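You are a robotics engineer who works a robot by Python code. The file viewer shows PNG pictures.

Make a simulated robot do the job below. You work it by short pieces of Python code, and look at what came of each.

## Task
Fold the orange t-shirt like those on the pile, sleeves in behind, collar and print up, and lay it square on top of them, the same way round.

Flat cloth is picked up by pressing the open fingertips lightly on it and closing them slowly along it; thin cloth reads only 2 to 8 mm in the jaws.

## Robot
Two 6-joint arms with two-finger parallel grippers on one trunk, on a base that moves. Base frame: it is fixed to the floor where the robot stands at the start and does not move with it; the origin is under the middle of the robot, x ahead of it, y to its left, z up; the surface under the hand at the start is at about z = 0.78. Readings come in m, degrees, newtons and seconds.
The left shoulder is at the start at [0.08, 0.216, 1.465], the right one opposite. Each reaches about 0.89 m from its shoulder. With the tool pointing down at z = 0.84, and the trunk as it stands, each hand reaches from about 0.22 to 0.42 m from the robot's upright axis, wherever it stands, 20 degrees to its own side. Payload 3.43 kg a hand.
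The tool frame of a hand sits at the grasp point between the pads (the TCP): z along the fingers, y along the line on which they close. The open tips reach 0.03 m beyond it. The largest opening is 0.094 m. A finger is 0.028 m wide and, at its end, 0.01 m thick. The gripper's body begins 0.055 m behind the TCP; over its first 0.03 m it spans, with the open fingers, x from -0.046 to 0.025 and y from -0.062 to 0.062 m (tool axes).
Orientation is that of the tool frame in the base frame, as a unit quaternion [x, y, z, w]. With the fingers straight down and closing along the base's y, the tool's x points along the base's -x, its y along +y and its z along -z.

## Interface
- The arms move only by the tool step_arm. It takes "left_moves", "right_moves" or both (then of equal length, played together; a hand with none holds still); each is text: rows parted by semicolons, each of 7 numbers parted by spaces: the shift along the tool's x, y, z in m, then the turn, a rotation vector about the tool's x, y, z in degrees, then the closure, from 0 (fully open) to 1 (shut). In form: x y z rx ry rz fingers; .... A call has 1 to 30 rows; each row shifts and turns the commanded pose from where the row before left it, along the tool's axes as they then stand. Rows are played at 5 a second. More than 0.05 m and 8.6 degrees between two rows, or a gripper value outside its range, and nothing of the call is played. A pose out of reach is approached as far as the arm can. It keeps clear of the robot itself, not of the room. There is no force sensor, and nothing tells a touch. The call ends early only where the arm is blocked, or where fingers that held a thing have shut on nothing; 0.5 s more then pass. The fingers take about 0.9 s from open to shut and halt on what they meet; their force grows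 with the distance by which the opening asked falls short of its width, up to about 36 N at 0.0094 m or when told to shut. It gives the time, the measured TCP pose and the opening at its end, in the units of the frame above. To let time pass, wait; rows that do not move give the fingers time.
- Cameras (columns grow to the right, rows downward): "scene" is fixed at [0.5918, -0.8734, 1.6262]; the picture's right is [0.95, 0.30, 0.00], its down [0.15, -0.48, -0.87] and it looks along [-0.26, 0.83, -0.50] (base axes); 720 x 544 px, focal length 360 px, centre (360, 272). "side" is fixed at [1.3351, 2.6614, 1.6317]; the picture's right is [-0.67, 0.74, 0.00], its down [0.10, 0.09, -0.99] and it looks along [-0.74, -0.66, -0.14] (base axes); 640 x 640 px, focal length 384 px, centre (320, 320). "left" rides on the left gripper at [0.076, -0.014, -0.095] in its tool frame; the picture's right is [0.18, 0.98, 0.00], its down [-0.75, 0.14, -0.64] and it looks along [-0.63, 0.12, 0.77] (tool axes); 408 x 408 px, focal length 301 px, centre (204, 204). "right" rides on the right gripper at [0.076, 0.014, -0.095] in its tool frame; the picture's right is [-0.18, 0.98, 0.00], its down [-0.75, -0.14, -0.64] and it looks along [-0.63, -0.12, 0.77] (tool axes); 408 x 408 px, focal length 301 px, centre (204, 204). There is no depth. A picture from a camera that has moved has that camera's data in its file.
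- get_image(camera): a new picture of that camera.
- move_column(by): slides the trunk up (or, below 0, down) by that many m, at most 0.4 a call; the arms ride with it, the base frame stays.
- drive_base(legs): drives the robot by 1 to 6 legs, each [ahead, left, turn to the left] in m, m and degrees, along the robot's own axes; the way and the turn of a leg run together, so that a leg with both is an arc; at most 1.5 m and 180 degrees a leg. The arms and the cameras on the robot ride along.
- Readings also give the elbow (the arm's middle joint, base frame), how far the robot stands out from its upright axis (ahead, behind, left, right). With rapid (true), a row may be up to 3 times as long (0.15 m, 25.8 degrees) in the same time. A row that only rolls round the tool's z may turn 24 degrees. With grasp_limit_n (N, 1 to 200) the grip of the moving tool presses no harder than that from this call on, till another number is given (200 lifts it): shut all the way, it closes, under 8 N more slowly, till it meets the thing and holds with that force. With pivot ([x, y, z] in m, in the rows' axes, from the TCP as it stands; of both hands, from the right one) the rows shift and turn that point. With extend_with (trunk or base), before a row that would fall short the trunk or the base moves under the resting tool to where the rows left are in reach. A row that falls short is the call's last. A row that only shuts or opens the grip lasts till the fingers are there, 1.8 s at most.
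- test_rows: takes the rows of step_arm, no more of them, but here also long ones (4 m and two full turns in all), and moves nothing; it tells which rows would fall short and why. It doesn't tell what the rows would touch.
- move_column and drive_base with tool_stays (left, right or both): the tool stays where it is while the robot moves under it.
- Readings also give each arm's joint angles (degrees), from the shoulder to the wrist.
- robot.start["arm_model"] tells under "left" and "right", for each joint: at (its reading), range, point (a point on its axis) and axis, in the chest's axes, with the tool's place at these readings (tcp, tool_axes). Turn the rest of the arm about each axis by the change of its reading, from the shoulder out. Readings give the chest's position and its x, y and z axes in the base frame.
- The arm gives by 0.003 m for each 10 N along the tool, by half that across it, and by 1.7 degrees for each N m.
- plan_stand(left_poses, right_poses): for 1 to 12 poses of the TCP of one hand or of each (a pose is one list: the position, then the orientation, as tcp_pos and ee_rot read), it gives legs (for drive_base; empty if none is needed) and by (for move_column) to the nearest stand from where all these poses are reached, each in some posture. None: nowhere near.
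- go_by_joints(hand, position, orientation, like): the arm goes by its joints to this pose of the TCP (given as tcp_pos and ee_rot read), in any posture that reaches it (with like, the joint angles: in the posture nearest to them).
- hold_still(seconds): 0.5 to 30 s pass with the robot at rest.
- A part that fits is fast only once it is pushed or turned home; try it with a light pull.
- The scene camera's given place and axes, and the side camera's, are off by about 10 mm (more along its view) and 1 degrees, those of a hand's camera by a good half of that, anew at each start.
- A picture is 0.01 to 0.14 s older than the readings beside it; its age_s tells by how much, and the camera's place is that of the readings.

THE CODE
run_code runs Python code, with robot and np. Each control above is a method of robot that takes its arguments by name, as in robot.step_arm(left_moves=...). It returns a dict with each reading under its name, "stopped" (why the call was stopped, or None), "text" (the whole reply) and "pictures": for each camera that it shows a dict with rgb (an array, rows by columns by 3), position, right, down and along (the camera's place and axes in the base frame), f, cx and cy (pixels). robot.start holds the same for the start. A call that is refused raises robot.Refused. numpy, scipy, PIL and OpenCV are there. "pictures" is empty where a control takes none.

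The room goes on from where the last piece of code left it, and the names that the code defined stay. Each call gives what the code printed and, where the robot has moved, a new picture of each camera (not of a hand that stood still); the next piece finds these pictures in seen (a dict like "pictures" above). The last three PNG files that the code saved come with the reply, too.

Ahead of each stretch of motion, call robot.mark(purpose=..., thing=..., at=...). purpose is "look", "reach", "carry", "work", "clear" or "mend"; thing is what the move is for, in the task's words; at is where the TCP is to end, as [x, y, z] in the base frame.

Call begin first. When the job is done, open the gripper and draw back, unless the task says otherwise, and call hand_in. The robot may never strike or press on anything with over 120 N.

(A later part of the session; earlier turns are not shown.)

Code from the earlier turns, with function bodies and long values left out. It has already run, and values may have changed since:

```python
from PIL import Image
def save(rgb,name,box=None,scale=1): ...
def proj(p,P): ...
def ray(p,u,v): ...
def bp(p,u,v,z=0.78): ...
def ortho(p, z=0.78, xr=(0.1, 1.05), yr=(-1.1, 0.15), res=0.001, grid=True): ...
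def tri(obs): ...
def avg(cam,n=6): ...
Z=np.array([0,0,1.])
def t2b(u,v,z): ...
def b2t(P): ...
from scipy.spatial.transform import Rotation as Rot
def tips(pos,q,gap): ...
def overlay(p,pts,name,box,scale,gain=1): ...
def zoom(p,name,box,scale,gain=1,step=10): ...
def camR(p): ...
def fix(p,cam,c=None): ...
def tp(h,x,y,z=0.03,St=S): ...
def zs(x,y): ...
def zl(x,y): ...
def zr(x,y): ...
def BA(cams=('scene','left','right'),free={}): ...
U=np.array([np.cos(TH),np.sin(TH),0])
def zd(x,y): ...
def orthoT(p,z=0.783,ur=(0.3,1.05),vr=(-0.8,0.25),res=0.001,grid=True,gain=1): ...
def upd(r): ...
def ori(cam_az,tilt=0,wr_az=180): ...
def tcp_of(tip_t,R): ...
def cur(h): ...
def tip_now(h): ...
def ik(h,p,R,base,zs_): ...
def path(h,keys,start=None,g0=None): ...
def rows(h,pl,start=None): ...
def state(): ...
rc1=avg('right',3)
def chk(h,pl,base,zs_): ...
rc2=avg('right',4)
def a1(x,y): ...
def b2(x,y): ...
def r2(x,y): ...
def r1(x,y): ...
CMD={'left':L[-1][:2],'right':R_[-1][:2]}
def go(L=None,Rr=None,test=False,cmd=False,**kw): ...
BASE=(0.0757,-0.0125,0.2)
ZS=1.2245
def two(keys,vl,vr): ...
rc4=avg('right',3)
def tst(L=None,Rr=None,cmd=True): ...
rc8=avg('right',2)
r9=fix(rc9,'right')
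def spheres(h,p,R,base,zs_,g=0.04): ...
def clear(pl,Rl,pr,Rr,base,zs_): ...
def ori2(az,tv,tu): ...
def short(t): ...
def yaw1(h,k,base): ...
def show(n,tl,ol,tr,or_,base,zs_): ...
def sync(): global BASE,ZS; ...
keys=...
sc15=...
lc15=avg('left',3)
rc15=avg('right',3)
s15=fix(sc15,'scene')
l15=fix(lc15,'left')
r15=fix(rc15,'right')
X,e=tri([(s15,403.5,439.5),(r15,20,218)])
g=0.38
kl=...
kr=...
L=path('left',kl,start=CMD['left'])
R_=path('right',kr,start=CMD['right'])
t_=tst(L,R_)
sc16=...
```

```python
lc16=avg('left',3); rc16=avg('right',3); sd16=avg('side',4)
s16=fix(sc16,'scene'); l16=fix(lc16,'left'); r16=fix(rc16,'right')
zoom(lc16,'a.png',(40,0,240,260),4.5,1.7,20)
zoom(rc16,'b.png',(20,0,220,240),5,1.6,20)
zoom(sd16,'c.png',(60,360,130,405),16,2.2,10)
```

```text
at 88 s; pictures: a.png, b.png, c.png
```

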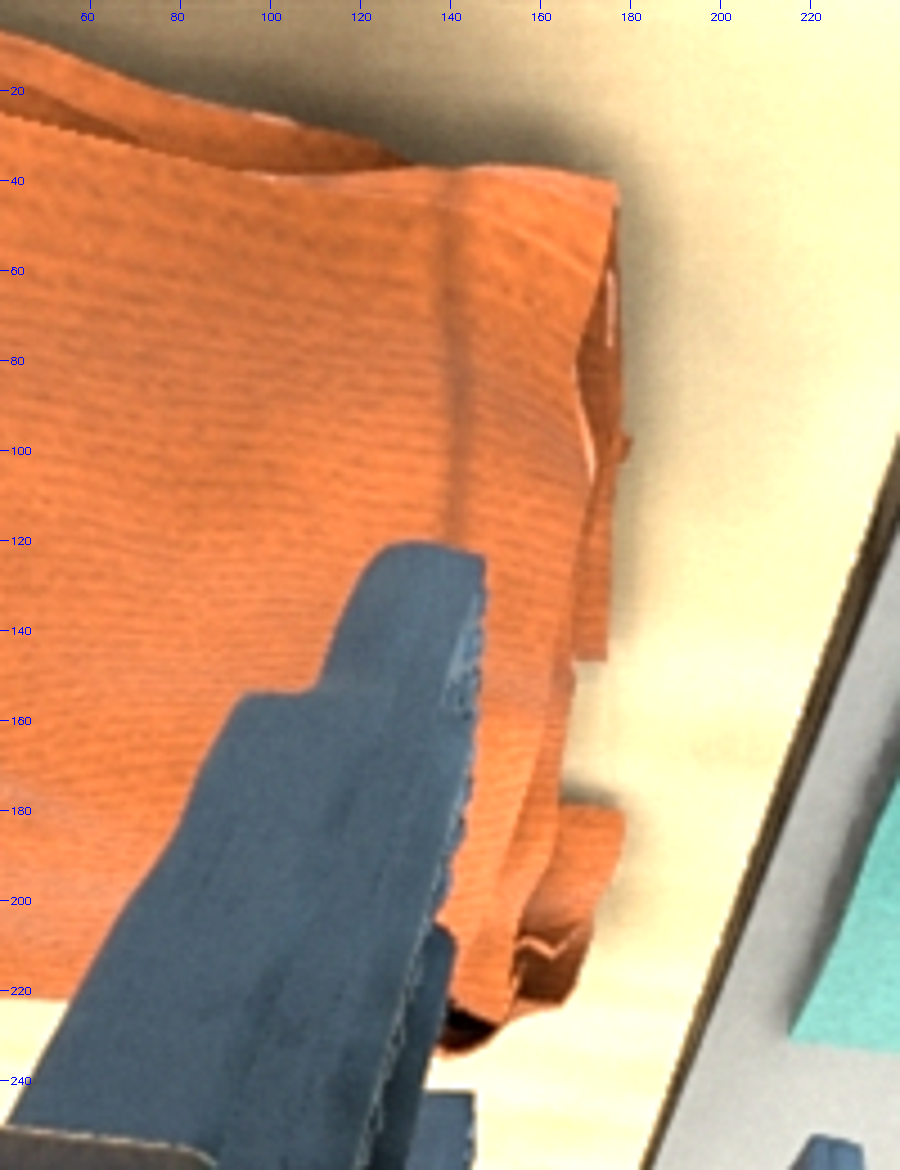

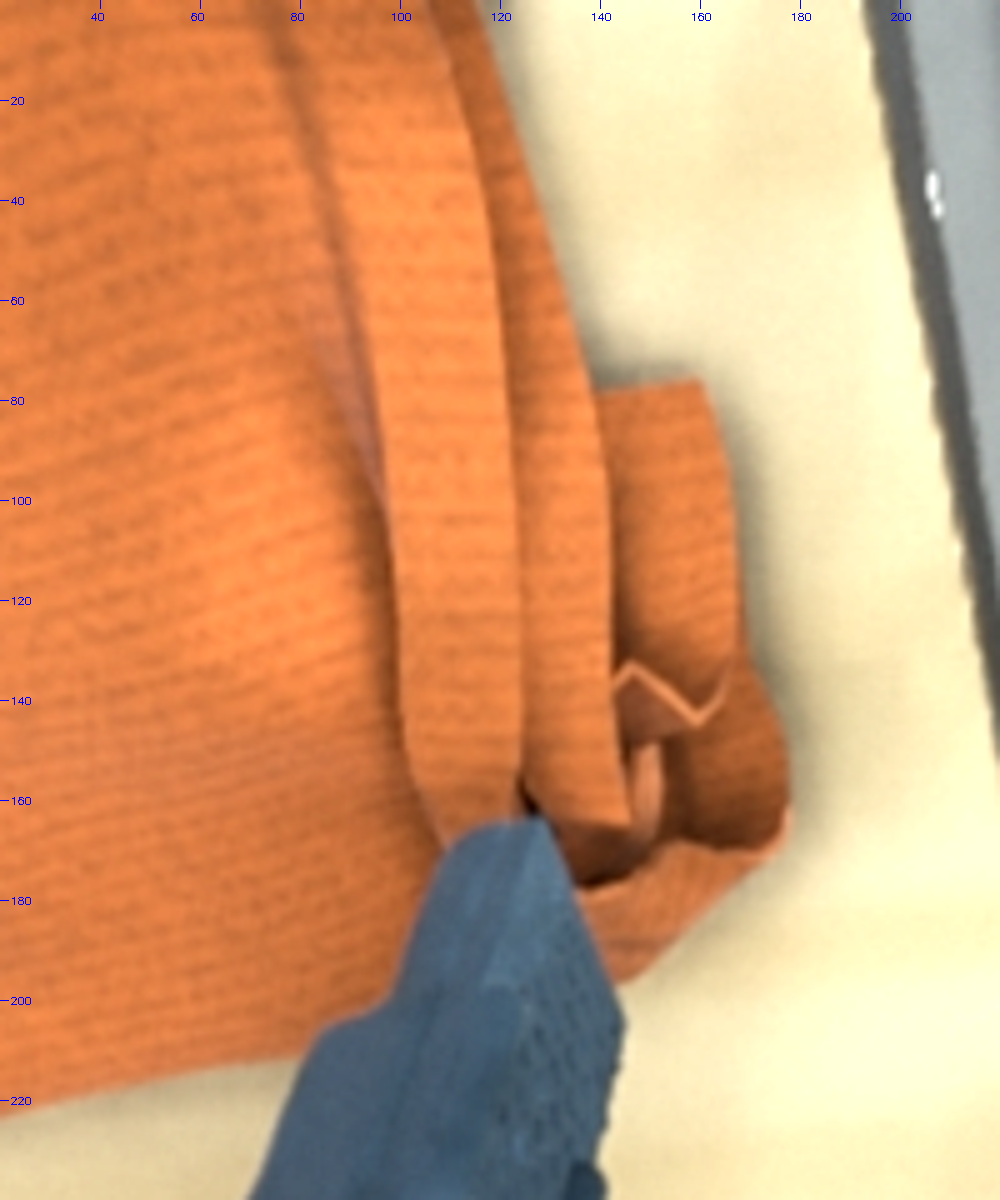

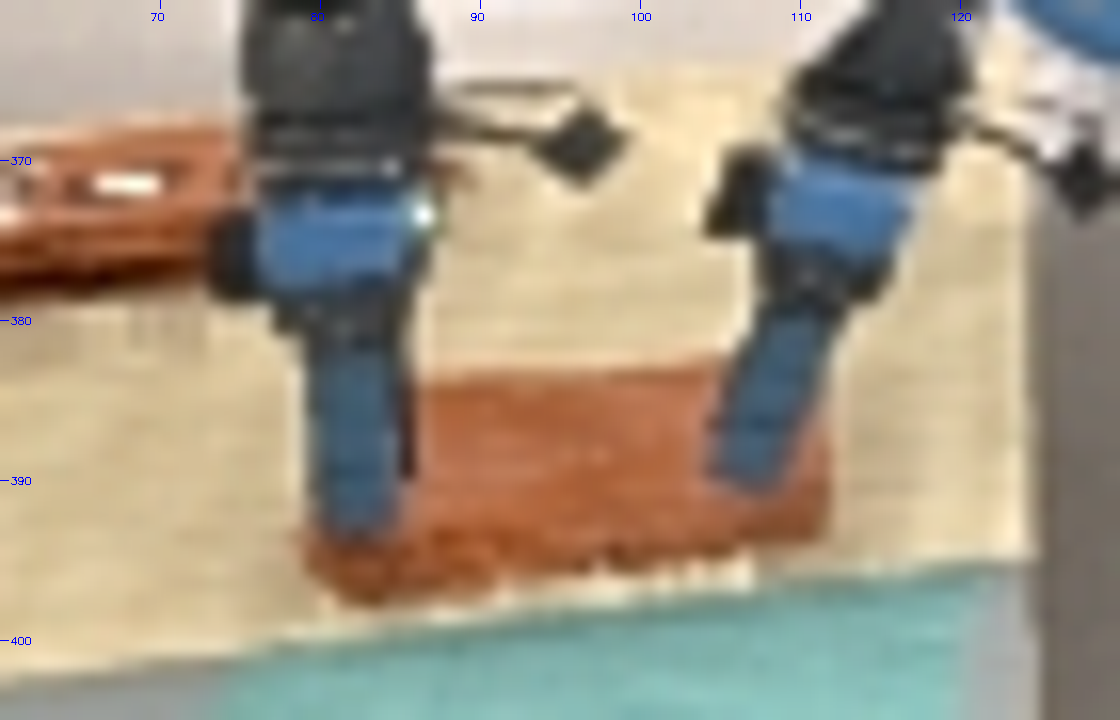

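```python
r2f=fix(rc2,'right'); r8=fix(rc8,'right'); r4=fix(rc4,'right'); r1f=fix(rc1,'right')
X,e=tri([(r2f,196,171.3),(r9,354.3,208)]); print('pile wheel',b2t(X),e)
X,e=tri([(r2f,196,171.3),(r8,339.5,252.5)]); print('pile wheel',b2t(X),e)
X,e=tri([(r2f,*r2(415,608)),(r1f,*r1(566,611)),(r9,263,240)]); print('collar L',b2t(X),e)
zp=0.81
Image.fromarray(orthoT(r2f,z=zp,ur=(0.55,0.9),vr=(-0.65,-0.35),res=0.0004,gain=1.3)).save('a.png')
Image.fromarray(orthoT(r9,z=zp,ur=(0.55,0.9),vr=(-0.65,-0.35),res=0.0004,gain=1.6)).save('b.png')
Image.fromarray(np.hstack([orthoT(l16,z=0.795,ur=(0.39,0.64),vr=(0.02,0.18),res=0.0003,gain=1.6),orthoT(r16,z=0.795,ur=(0.39,0.64),vr=(0.02,0.18),res=0.0003,gain=1.6)])).save('c.png')
```

```text
pile wheel [ 0.7324 -0.4906  0.8109] [array([ 0. , -0.1]), array([0. , 0.1])]
pile wheel [ 0.733  -0.4891  0.8127] [array([ 0.2, -0.4]), array([0. , 0.6])]
collar L [ 0.5948 -0.4425  0.8056] [array([-0.3,  0.6]), array([-0.3,  1.5]), array([-2.2, -1.6])]
at 88 s; pictures: a.png, b.png, c.png
```

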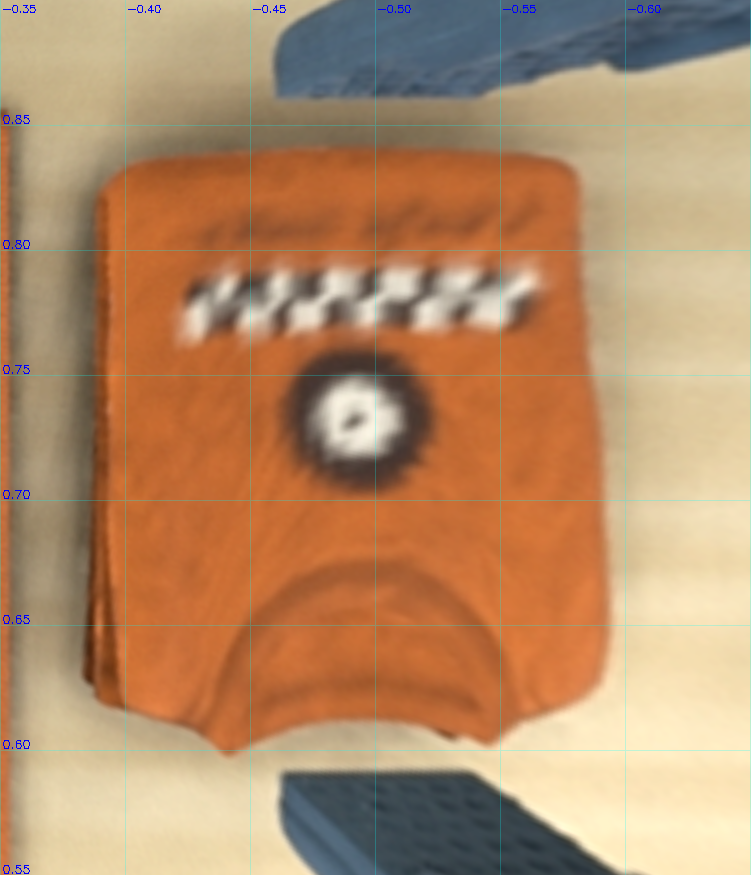

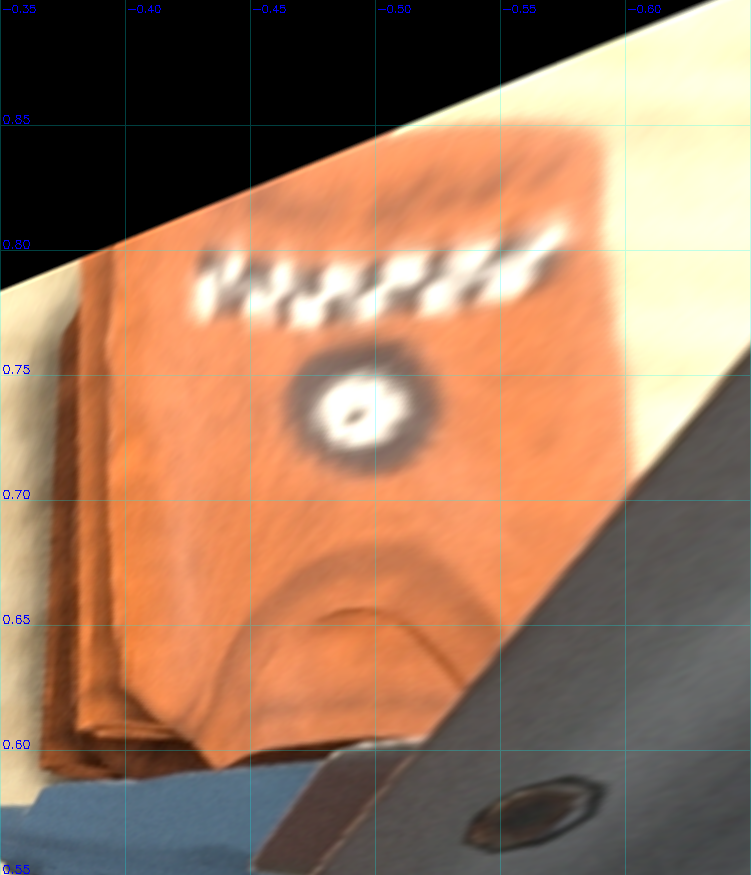

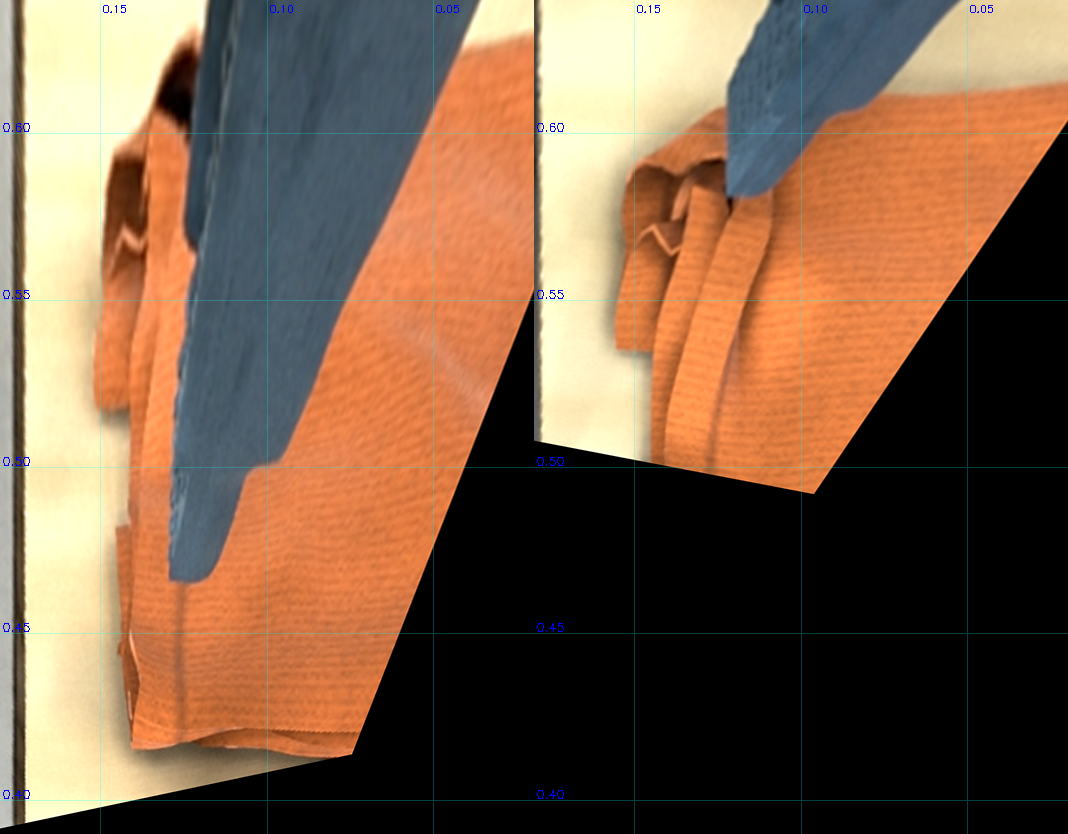

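```python
def ori3(psi,phi,lam):
    return Rot.from_rotvec(Z*np.radians(psi))*Rot.from_rotvec(U*np.radians(phi))*ori2(180,0,lam)
print('wrist dir for phi=30',b2t(ori3(0,30,0).apply([0,0,-1])))
HW=0.0635
def pair(M,psi,phi,lL,lR,dz=0):
    d=np.array([np.cos(np.radians(psi)),np.sin(np.radians(psi)),0])*HW
    return np.array(M)-d+[0,0,dz],ori3(psi,phi,lL),np.array(M)+d,ori3(psi,phi,lR)
for n,a in [('k0',((0.5185,0.089,0.789),0,-3,15,-6)),('k0b',((0.5185,0.065,0.789),0,0,15,-6)),('k1',((0.52,0.045,0.83),-5,3,26,4)),('k2',((0.53,-0.01,0.90),-25,20,37,14)),('k3',((0.55,-0.08,0.96),-50,42,37,14)),('k4',((0.60,-0.16,1.03),-76,62,24,2))]:
    show(n,*pair(*a),BASE,ZS)
B2=(0.068,-0.02,-24)
for zs_ in(1.29,1.23):
  for n,a in [('mid',((0.55,-0.283,1.0),-90,62,24,2)),('far',((0.835,-0.4925,0.99),-90,68,32,10)),('half',((0.76,-0.4925,0.90),-90,60,27,5)),('end',((0.68,-0.4925,0.83),-90,50,20,-2)),('brush',((0.73,-0.4925,0.84),-90,35,27,5))]:
    show(n,*pair(*a),B2,zs_)
```

```text
wrist dir for phi=30 [ 0.    -0.5    0.866]
k0       clear 0.023 (30,31)  L D 0.353 wp 89 yaw -13 E [0.11  0.224 0.936] | R D 0.653 wp 91 yaw 44 E [ 0.344 -0.079  1.053]
k0b      clear 0.023 (30,31)  L D 0.363 wp 92 yaw -21 E [0.13  0.225 0.932] | R D 0.635 wp 94 yaw 41 E [ 0.334 -0.102  1.031]
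k1       clear 0.018 (29,31)  L D 0.329 wp 89 yaw -31 E [0.124 0.246 0.936] | R D 0.569 wp 98 yaw 40 E [ 0.297 -0.129  0.992]
k2       clear 0.012 (29,31)  L D 0.301 wp 89 yaw -44 E [0.147 0.248 0.933] | R D 0.452 wp 96 yaw 32 E [ 0.246 -0.185  0.953]
k3       clear 0.012 (29,31)  L D 0.301 wp 82 yaw -46 E [0.17  0.219 0.927] | R D 0.363 wp 85 yaw 19 E [ 0.188 -0.224  0.933]
k4       clear 0.019 (29,31)  L D 0.344 wp 74 yaw -42 E [0.225 0.145 0.93 ] | R D 0.333 wp 71 yaw 5 E [ 0.172 -0.241  0.93 ]
mid      clear 0.019 (29,31)  L D 0.354 wp 68 yaw -40 E [0.242 0.117 0.927] | R D 0.352 wp 64 yaw 7 E [ 0.091 -0.261  0.928]
far      clear 0.013 (29,31)  L D 0.656 wp 20 yaw -23 E [ 0.432 -0.072  1.078] | R D 0.662 wp 23 yaw -1 E [ 0.331 -0.38   1.094]
half     clear 0.017 (29,31)  L D 0.649 wp 29 yaw -29 E [ 0.388 -0.068  1.041] | R D 0.64 wp 35 yaw -6 E [ 0.28  -0.378  1.035]
end      clear 0.023 (29,31)  L D 0.651 wp 41 yaw -36 E [ 0.354 -0.075  1.028] | R D 0.628 wp 49 yaw -11 E [ 0.239 -0.381  1.006]
brush    clear 0.017 (29,31)  L D 0.664 wp 38 yaw -27 E [ 0.411 -0.078  1.066] | R D 0.665 wp 49 yaw -4 E [ 0.316 -0.388  1.079]
mid      clear 0.019 (29,31)  L D 0.326 wp 78 yaw -40 E [0.261 0.078 0.873] | R D 0.325 wp 76 yaw 7 E [ 0.135 -0.274  0.876]
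far      clear 0.013 (29,31)  L D 0.638 wp 29 yaw -23 E [ 0.433 -0.073  1.022] | R D 0.645 wp 32 yaw -1 E [ 0.333 -0.381  1.037]
half     clear 0.017 (29,31)  L D 0.625 wp 38 yaw -29 E [ 0.387 -0.067  0.98 ] | R D 0.617 wp 44 yaw -6 E [ 0.281 -0.379  0.977]
end      clear 0.023 (29,31)  L D 0.624 wp 50 yaw -36 E [ 0.352 -0.071  0.963] | R D 0.6 wp 58 yaw -11 E [ 0.24  -0.381  0.946]
brush    clear 0.017 (29,31)  L D 0.641 wp 49 yaw -27 E [ 0.408 -0.075  1.001] | R D 0.644 wp 60 yaw -4 E [ 0.313 -0.387  1.015]
at 88 s; pictures: none, as the robot has not moved
```

```python
oL=ori2(180,2,15); oR=ori2(180,3,-5)
kl=[(4,(0.454,0.098,0.826),oL,g),(3,(0.455,0.089,0.803),oL,g),(4,(0.455,0.089,0.7875),oL,g)]
kr=[(4,(0.581,0.098,0.826),oR,g),(3,(0.582,0.089,0.803),oR,g),(4,(0.582,0.089,0.7855),oR,g)]
L=path('left',kl,start=CMD['left']); R_=path('right',kr,start=CMD['right'])
t_=tst(L,R_); print(t_)
if 'short' not in t_:
    robot.mark(purpose='reach',thing='folded orange t-shirt, collar corners',at=list(R_[-1][0]))
    r=go(L,R_,cmd=True)
    lc17=avg('left',1); rc17=avg('right',1)
    zoom(lc17,'a.png',(40,0,380,300),3,1.8,20); zoom(rc17,'b.png',(40,0,380,300),3,1.7,20)
```

```text
every row is in reach
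left 11 rows, max step 0.0234 m 1.8 deg
right 11 rows, max step 0.0231 m 1.5 deg
left tip [0.4554 0.087  0.7904] z [ 0.26 -0.03 -0.96] x [-0.96 -0.   -0.26] gap 0.0582 [-14.6, -18.7, 0.0, 130.1, -4.6, -96.7, 23.2] elbow [0.112 0.222 0.935]
right tip [0.5818 0.0887 0.7886] z [-0.08 -0.05 -1.  ] x [-1.    0.    0.08] gap 0.0582 [-44.3, 43.1, 0.0, 48.4, 0.3, -97.0, 34.8] elbow [ 0.34  -0.08   1.051]
base [ 0.0698 -0.0079] -10.0 chest [0.0616, -0.0352, 1.29] out [0.56, 0.4, 0.35, 0.38] stopped None t 90.6
at 91 s; pictures: scene, right, left, side, a.png, b.png
```

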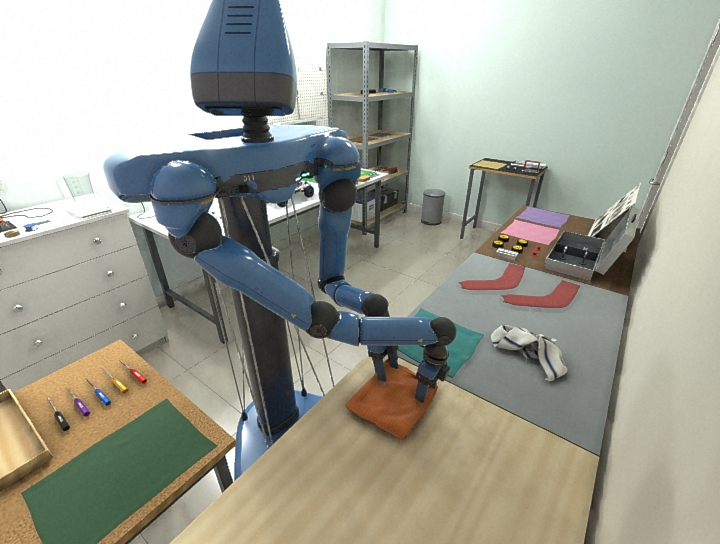

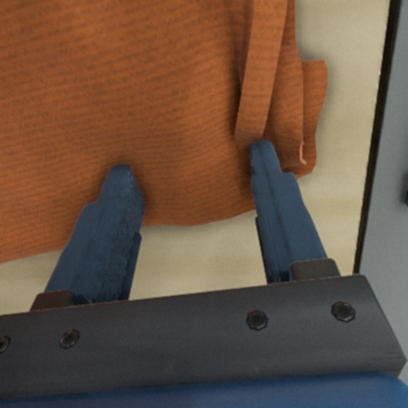

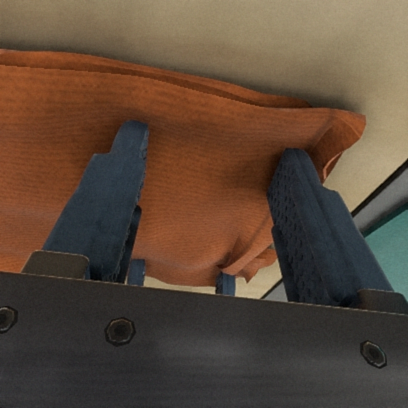

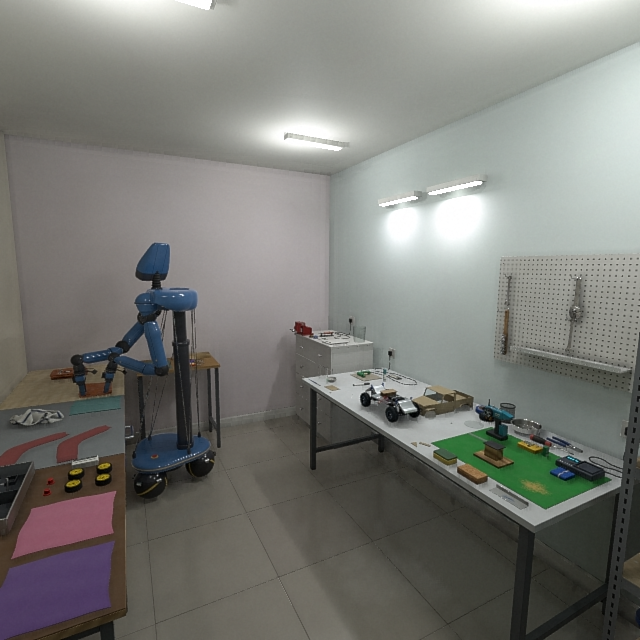

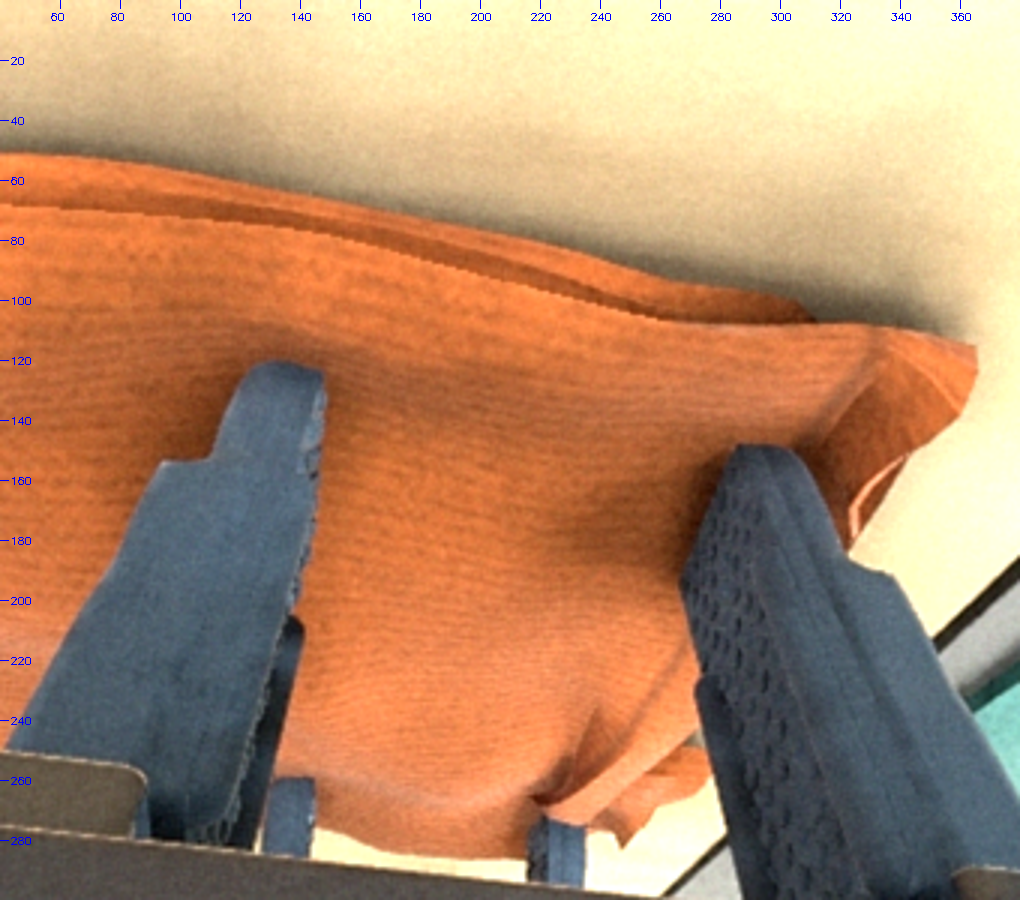

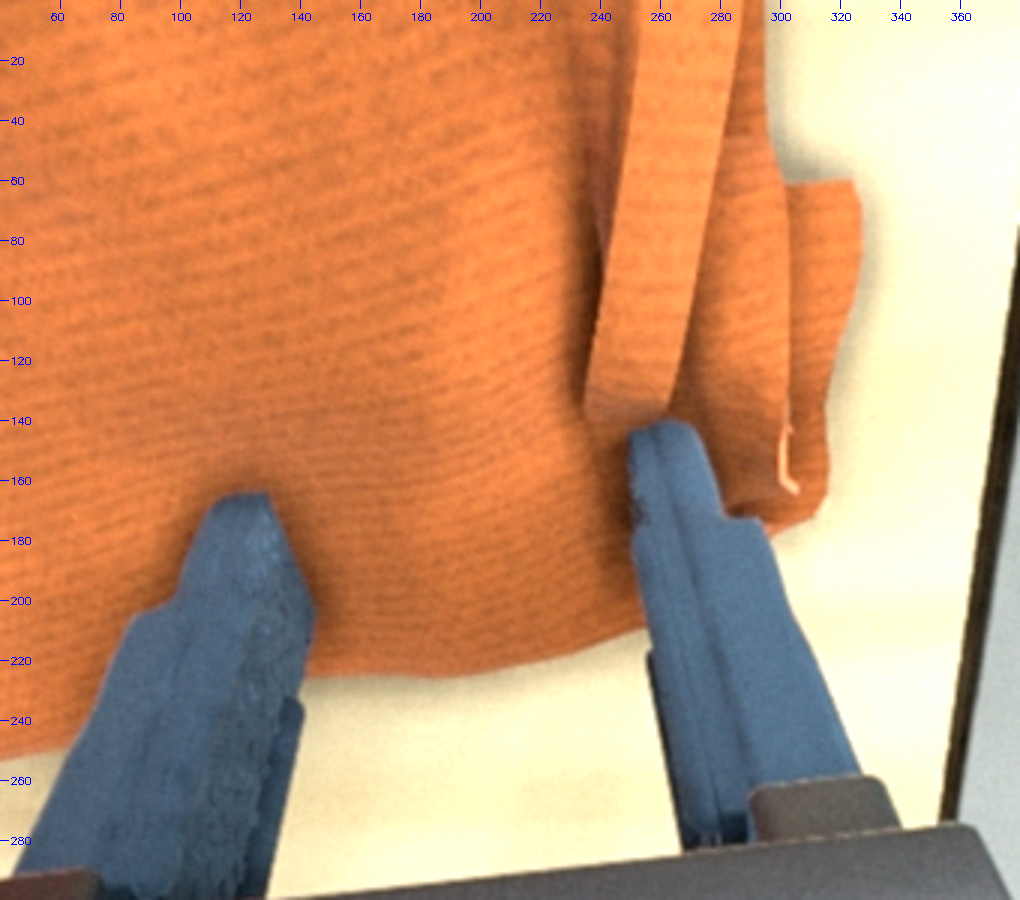

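```python
oL=ori2(180,0.5,15); oR=ori2(180,1.5,-5)
kl=[(6,(0.455,0.084,0.787),oL,0.88),(1,(0.455,0.084,0.787),oL,1.0)]
kr=[(6,(0.582,0.084,0.785),oR,0.88),(1,(0.582,0.084,0.785),oR,1.0)]
L=path('left',kl,start=CMD['left']); R_=path('right',kr,start=CMD['right'])
robot.mark(purpose='reach',thing='folded orange t-shirt, collar corners',at=list(R_[-1][0]))
r=go(L,R_,cmd=True)
lc18=avg('left',2); rc18=avg('right',2); sc18=avg('scene',3)
zoom(lc18,'a.png',(40,0,380,300),3,1.8,20); zoom(rc18,'b.png',(40,0,380,300),3,1.7,20); zoom(sc18,'c.png',(310,330,470,480),7,1.5,20)
```

```text
left 7 rows, max step 0.0016 m 0.2 deg
right 7 rows, max step 0.0016 m 0.2 deg
left tip [0.4561 0.0819 0.7909] z [ 0.27 -0.01 -0.96] x [-0.96 -0.   -0.27] gap 0.0111 [-17.2, -17.8, 0.0, 129.6, -6.5, -97.7, 25.1] elbow [0.119 0.223 0.934]
right tip [0.582  0.0847 0.7884] z [-0.09 -0.02 -1.  ] x [-1.    0.    0.09] gap 0.0078 [-43.4, 41.7, 0.0, 51.0, 1.7, -97.5, 34.0] elbow [ 0.337 -0.087  1.044]
base [ 0.0698 -0.0079] -10.0 chest [0.0619, -0.0346, 1.2899] out [0.56, 0.4, 0.35, 0.38] stopped None t 97.0
at 97 s; pictures: scene, right, left, side, a.png, b.png, c.png
```

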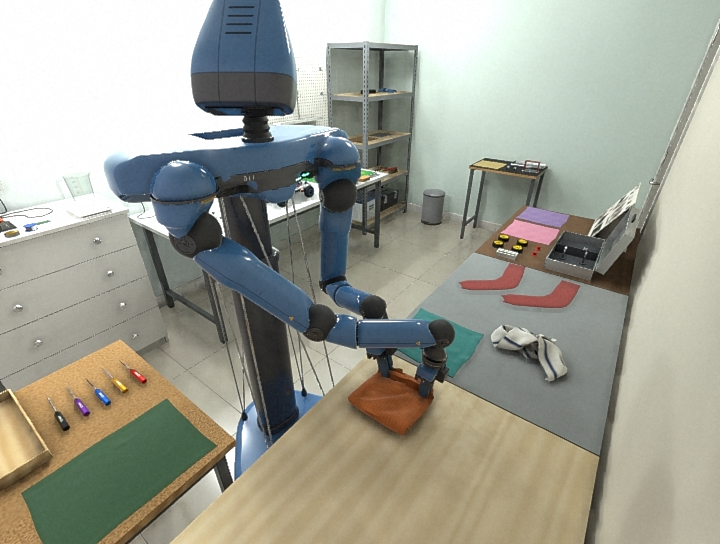

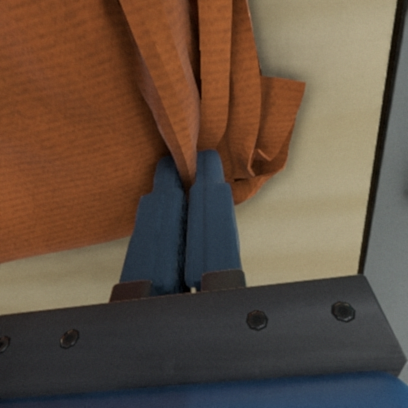

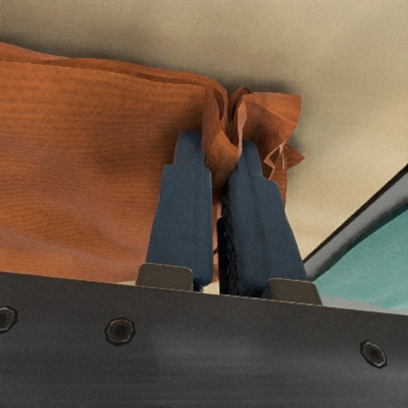

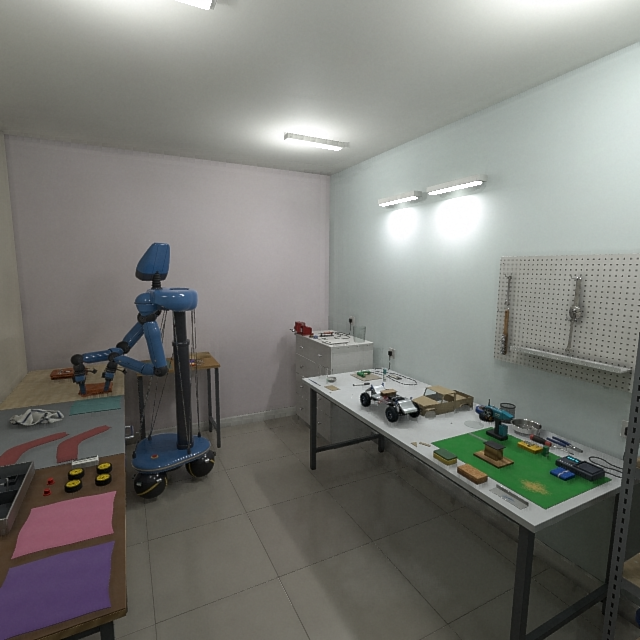

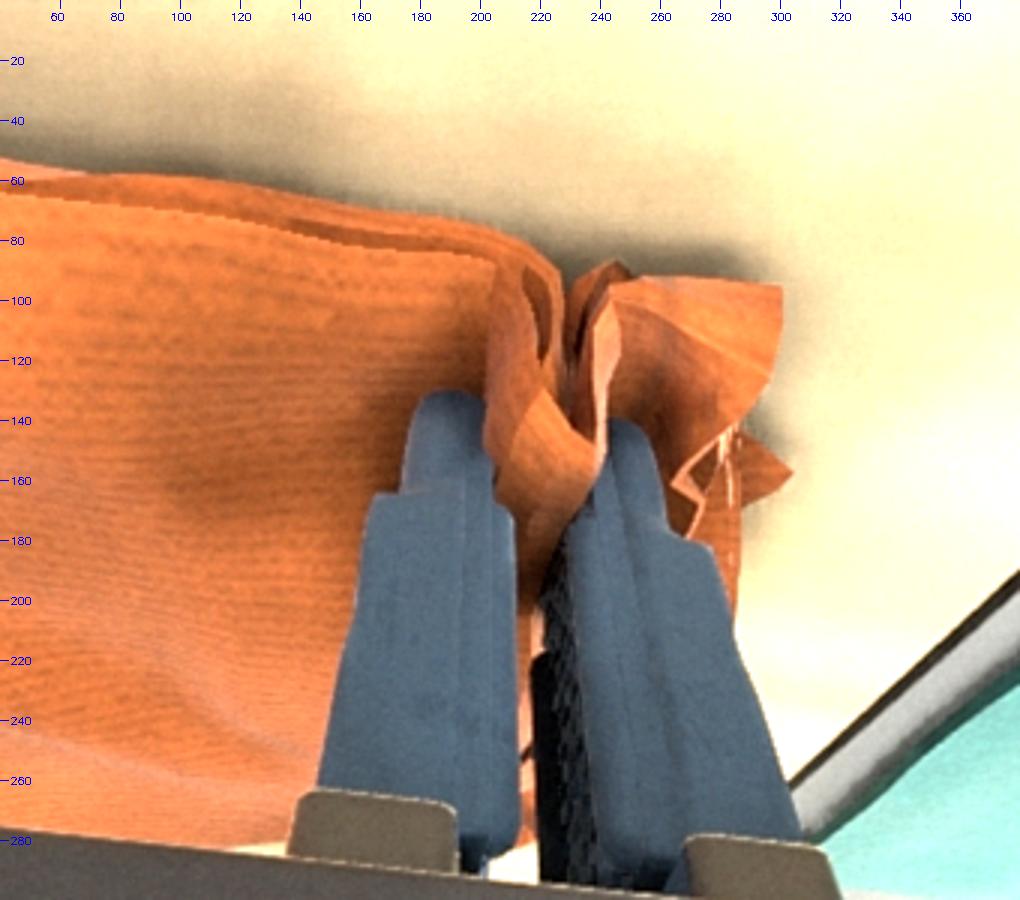

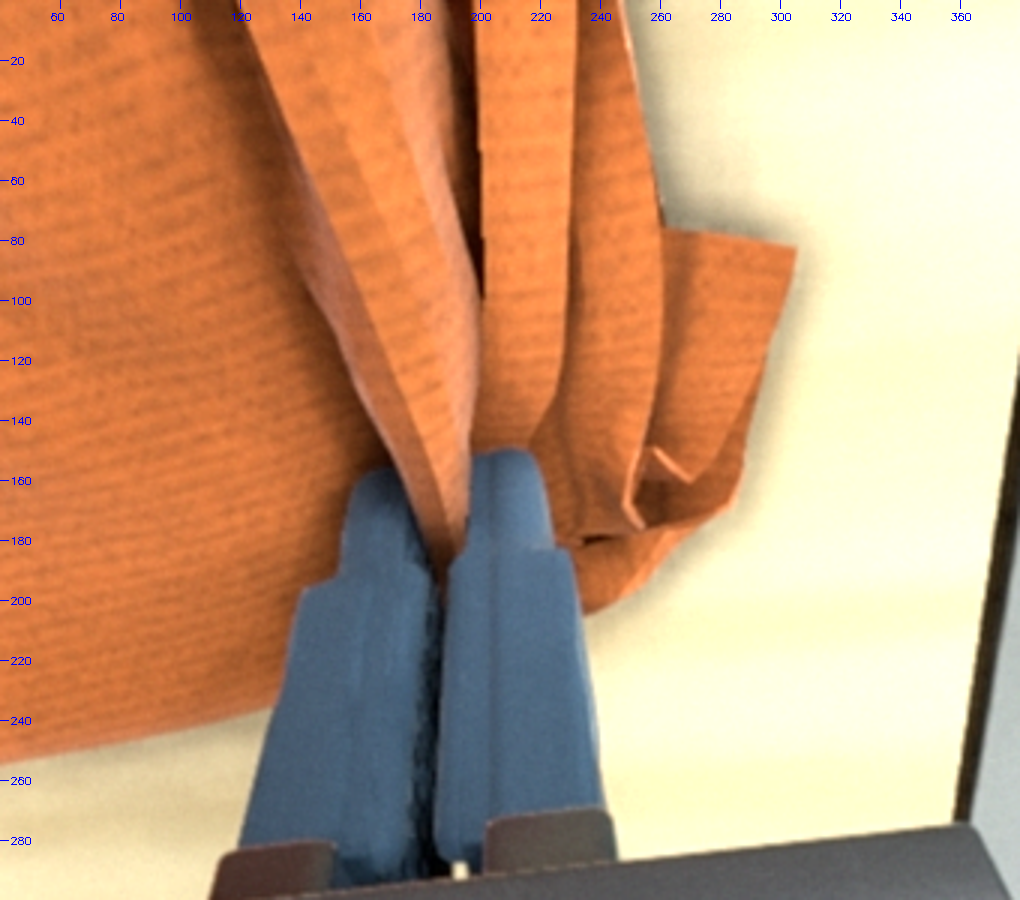

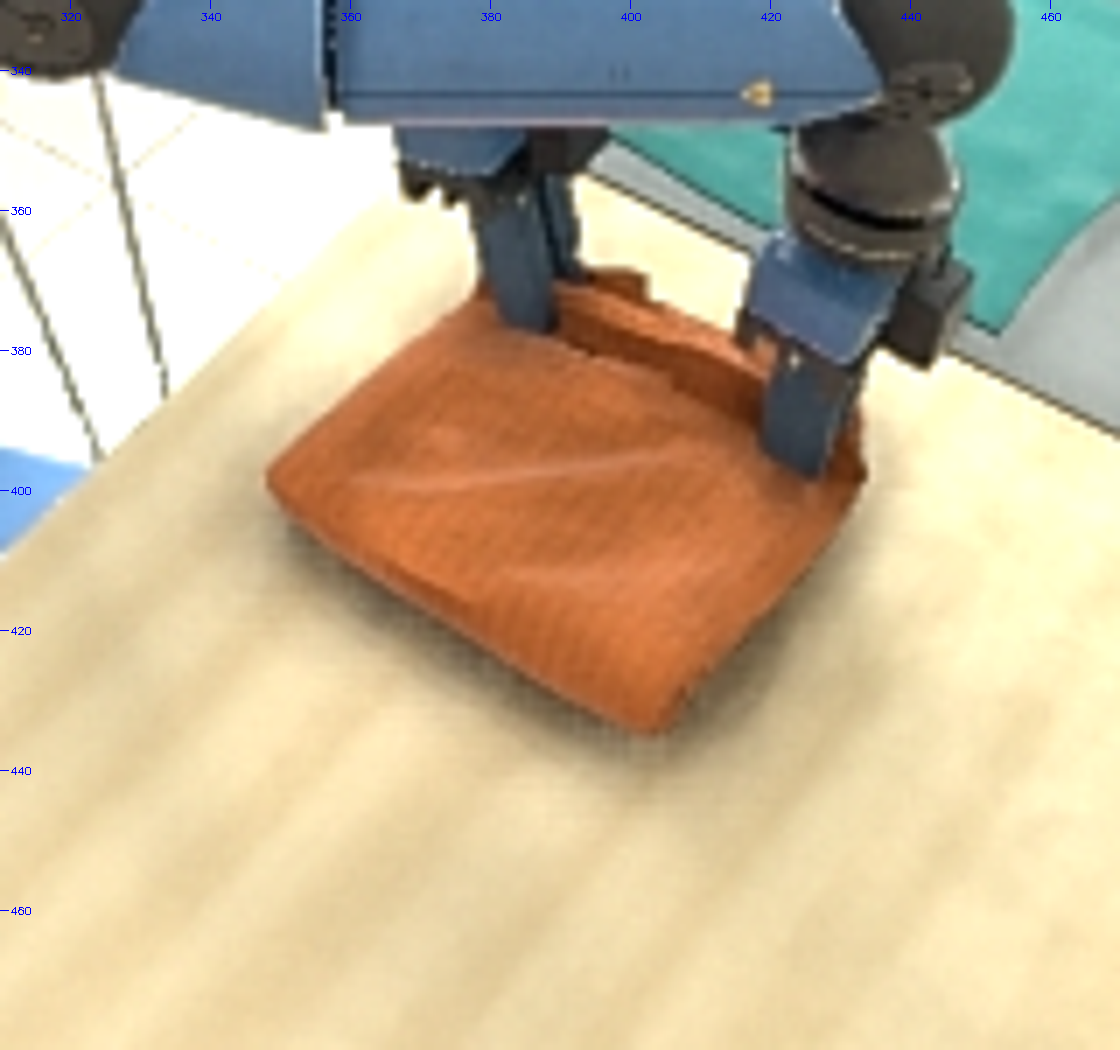

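```python
sd18=avg('side',6); sc18=avg('scene',5)
zoom(sd18,'a.png',(65,370,125,405),18,2.4,10)
zoom(sc18,'b.png',(395,365,450,425),16,1.8,10)
state()
```

```text
left tip [0.4561 0.0819 0.7909] z [ 0.27 -0.01 -0.96] x [-0.96 -0.   -0.27] gap 0.0111 [-17.2, -17.8, 0.0, 129.6, -6.5, -97.7, 25.1] elbow [0.119 0.223 0.934]
right tip [0.582  0.0847 0.7884] z [-0.09 -0.02 -1.  ] x [-1.    0.    0.09] gap 0.0078 [-43.4, 41.7, 0.0, 51.0, 1.7, -97.5, 34.0] elbow [ 0.337 -0.087  1.044]
base [ 0.0698 -0.0079] -10.0 chest [0.0619, -0.0346, 1.2899] out [0.56, 0.4, 0.35, 0.38] stopped None t 97.0
at 97 s; pictures: a.png, b.png
```

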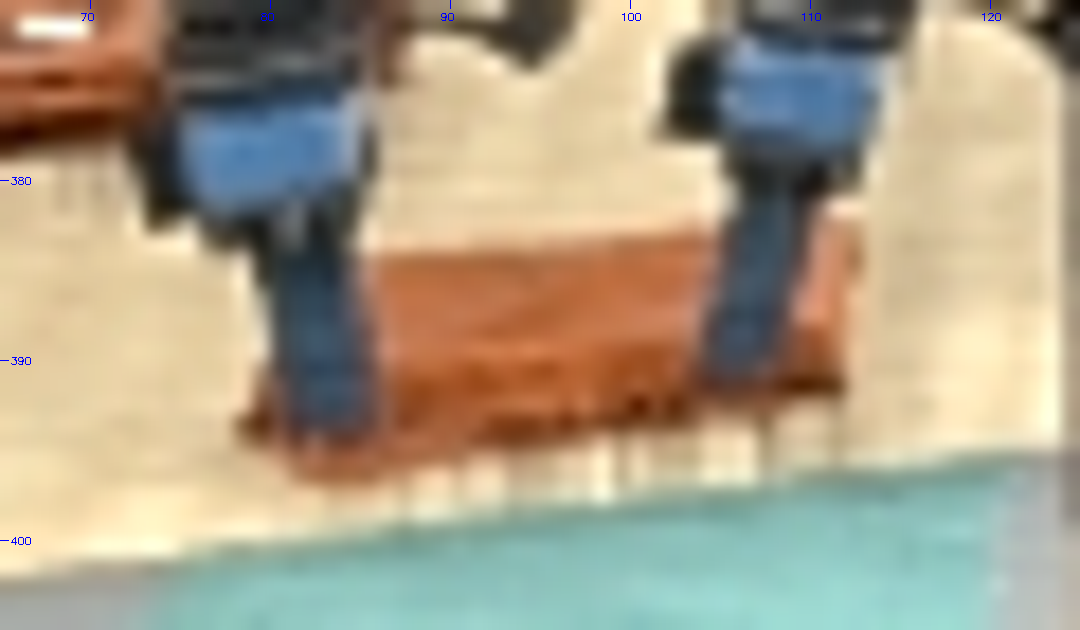

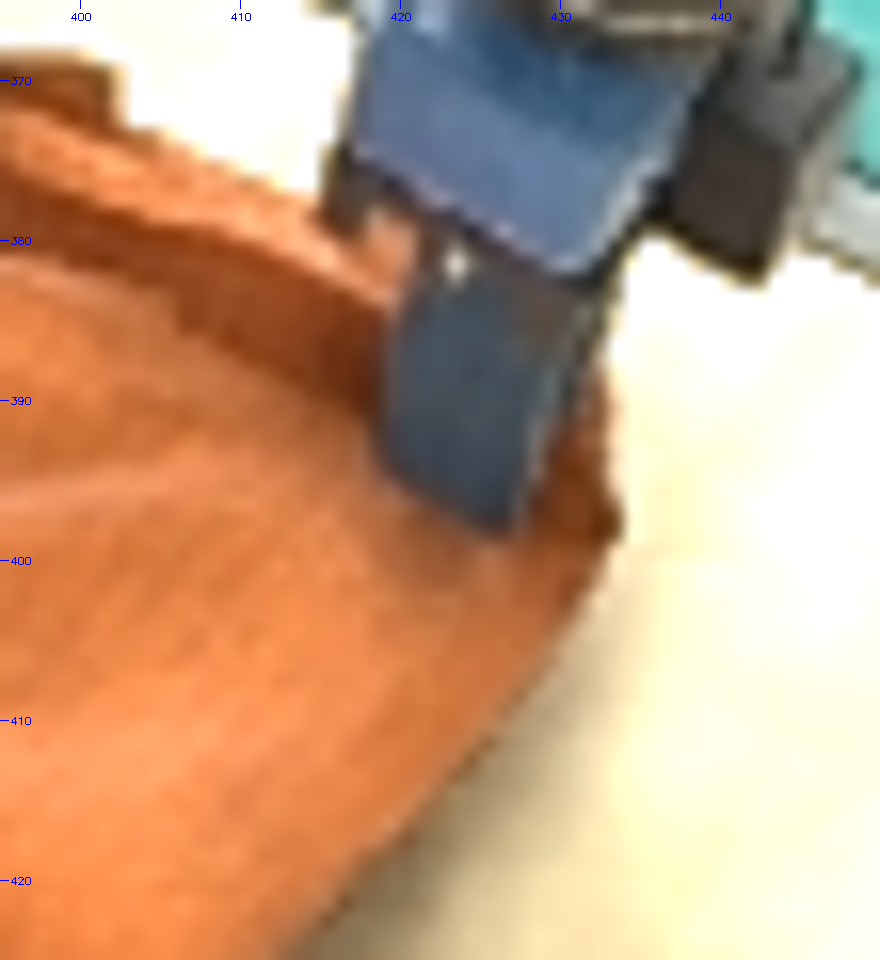

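```python
HW=0.0635
def keys2(ks):
    kl=[];kr=[]
    for n,a in ks:
        tl,ol,tr,or_=pair(*a); kl.append((n,tl,ol,1)); kr.append((n,tr,or_,1))
    return path('left',kl,start=CMD['left']),path('right',kr,start=CMD['right'])
L,R_=keys2([(3,((0.5185,0.082,0.803),0,0,17,-4)),(4,((0.52,0.066,0.842),-3,3,25,3))])
print([round(float(clear(*a[:2],*b[:2],BASE,ZS)[0]),3) for a,b in zip(L,R_)])
t_=tst(L,R_); print(t_)
if 'short' not in t_:
    robot.mark(purpose='carry',thing='folded orange t-shirt',at=list(t2b(0.68,-0.556,0.85)))
    r=go(L,R_,cmd=True)
    lc19=avg('left',2); rc19=avg('right',2); sd19=avg('side',5)
    zoom(lc19,'a.png',(40,0,380,300),3,1.8,20); zoom(rc19,'b.png',(40,0,380,300),3,1.7,20); zoom(sd19,'c.png',(65,365,125,405),18,2.4,10)
```

```text
[0.022, 0.022, 0.023, 0.023, 0.022, 0.02, 0.018]
every row is in reach
left 7 rows, max step 0.0122 m 2.3 deg
right 7 rows, max step 0.0135 m 2.1 deg
left tip [0.4571 0.0684 0.8424] z [ 0.42  0.03 -0.91] x [-0.9   0.07 -0.42] gap 0.0108 [-26.8, -19.1, 0.0, 137.8, -16.0, -98.6, 27.7] elbow [0.119 0.238 0.935]
right tip [0.5829 0.0621 0.8412] z [ 0.06  0.05 -1.  ] x [-1.    0.05 -0.06] gap 0.0075 [-41.9, 32.7, 0.0, 76.8, 0.5, -105.3, 35.4] elbow [ 0.306 -0.115  1.005]
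base [ 0.0698 -0.0079] -10.0 chest [0.063, -0.0353, 1.2898] out [0.54, 0.4, 0.35, 0.38] stopped None t 98.9
at 100 s; pictures: scene, right, left, side, a.png, b.png, c.png
```

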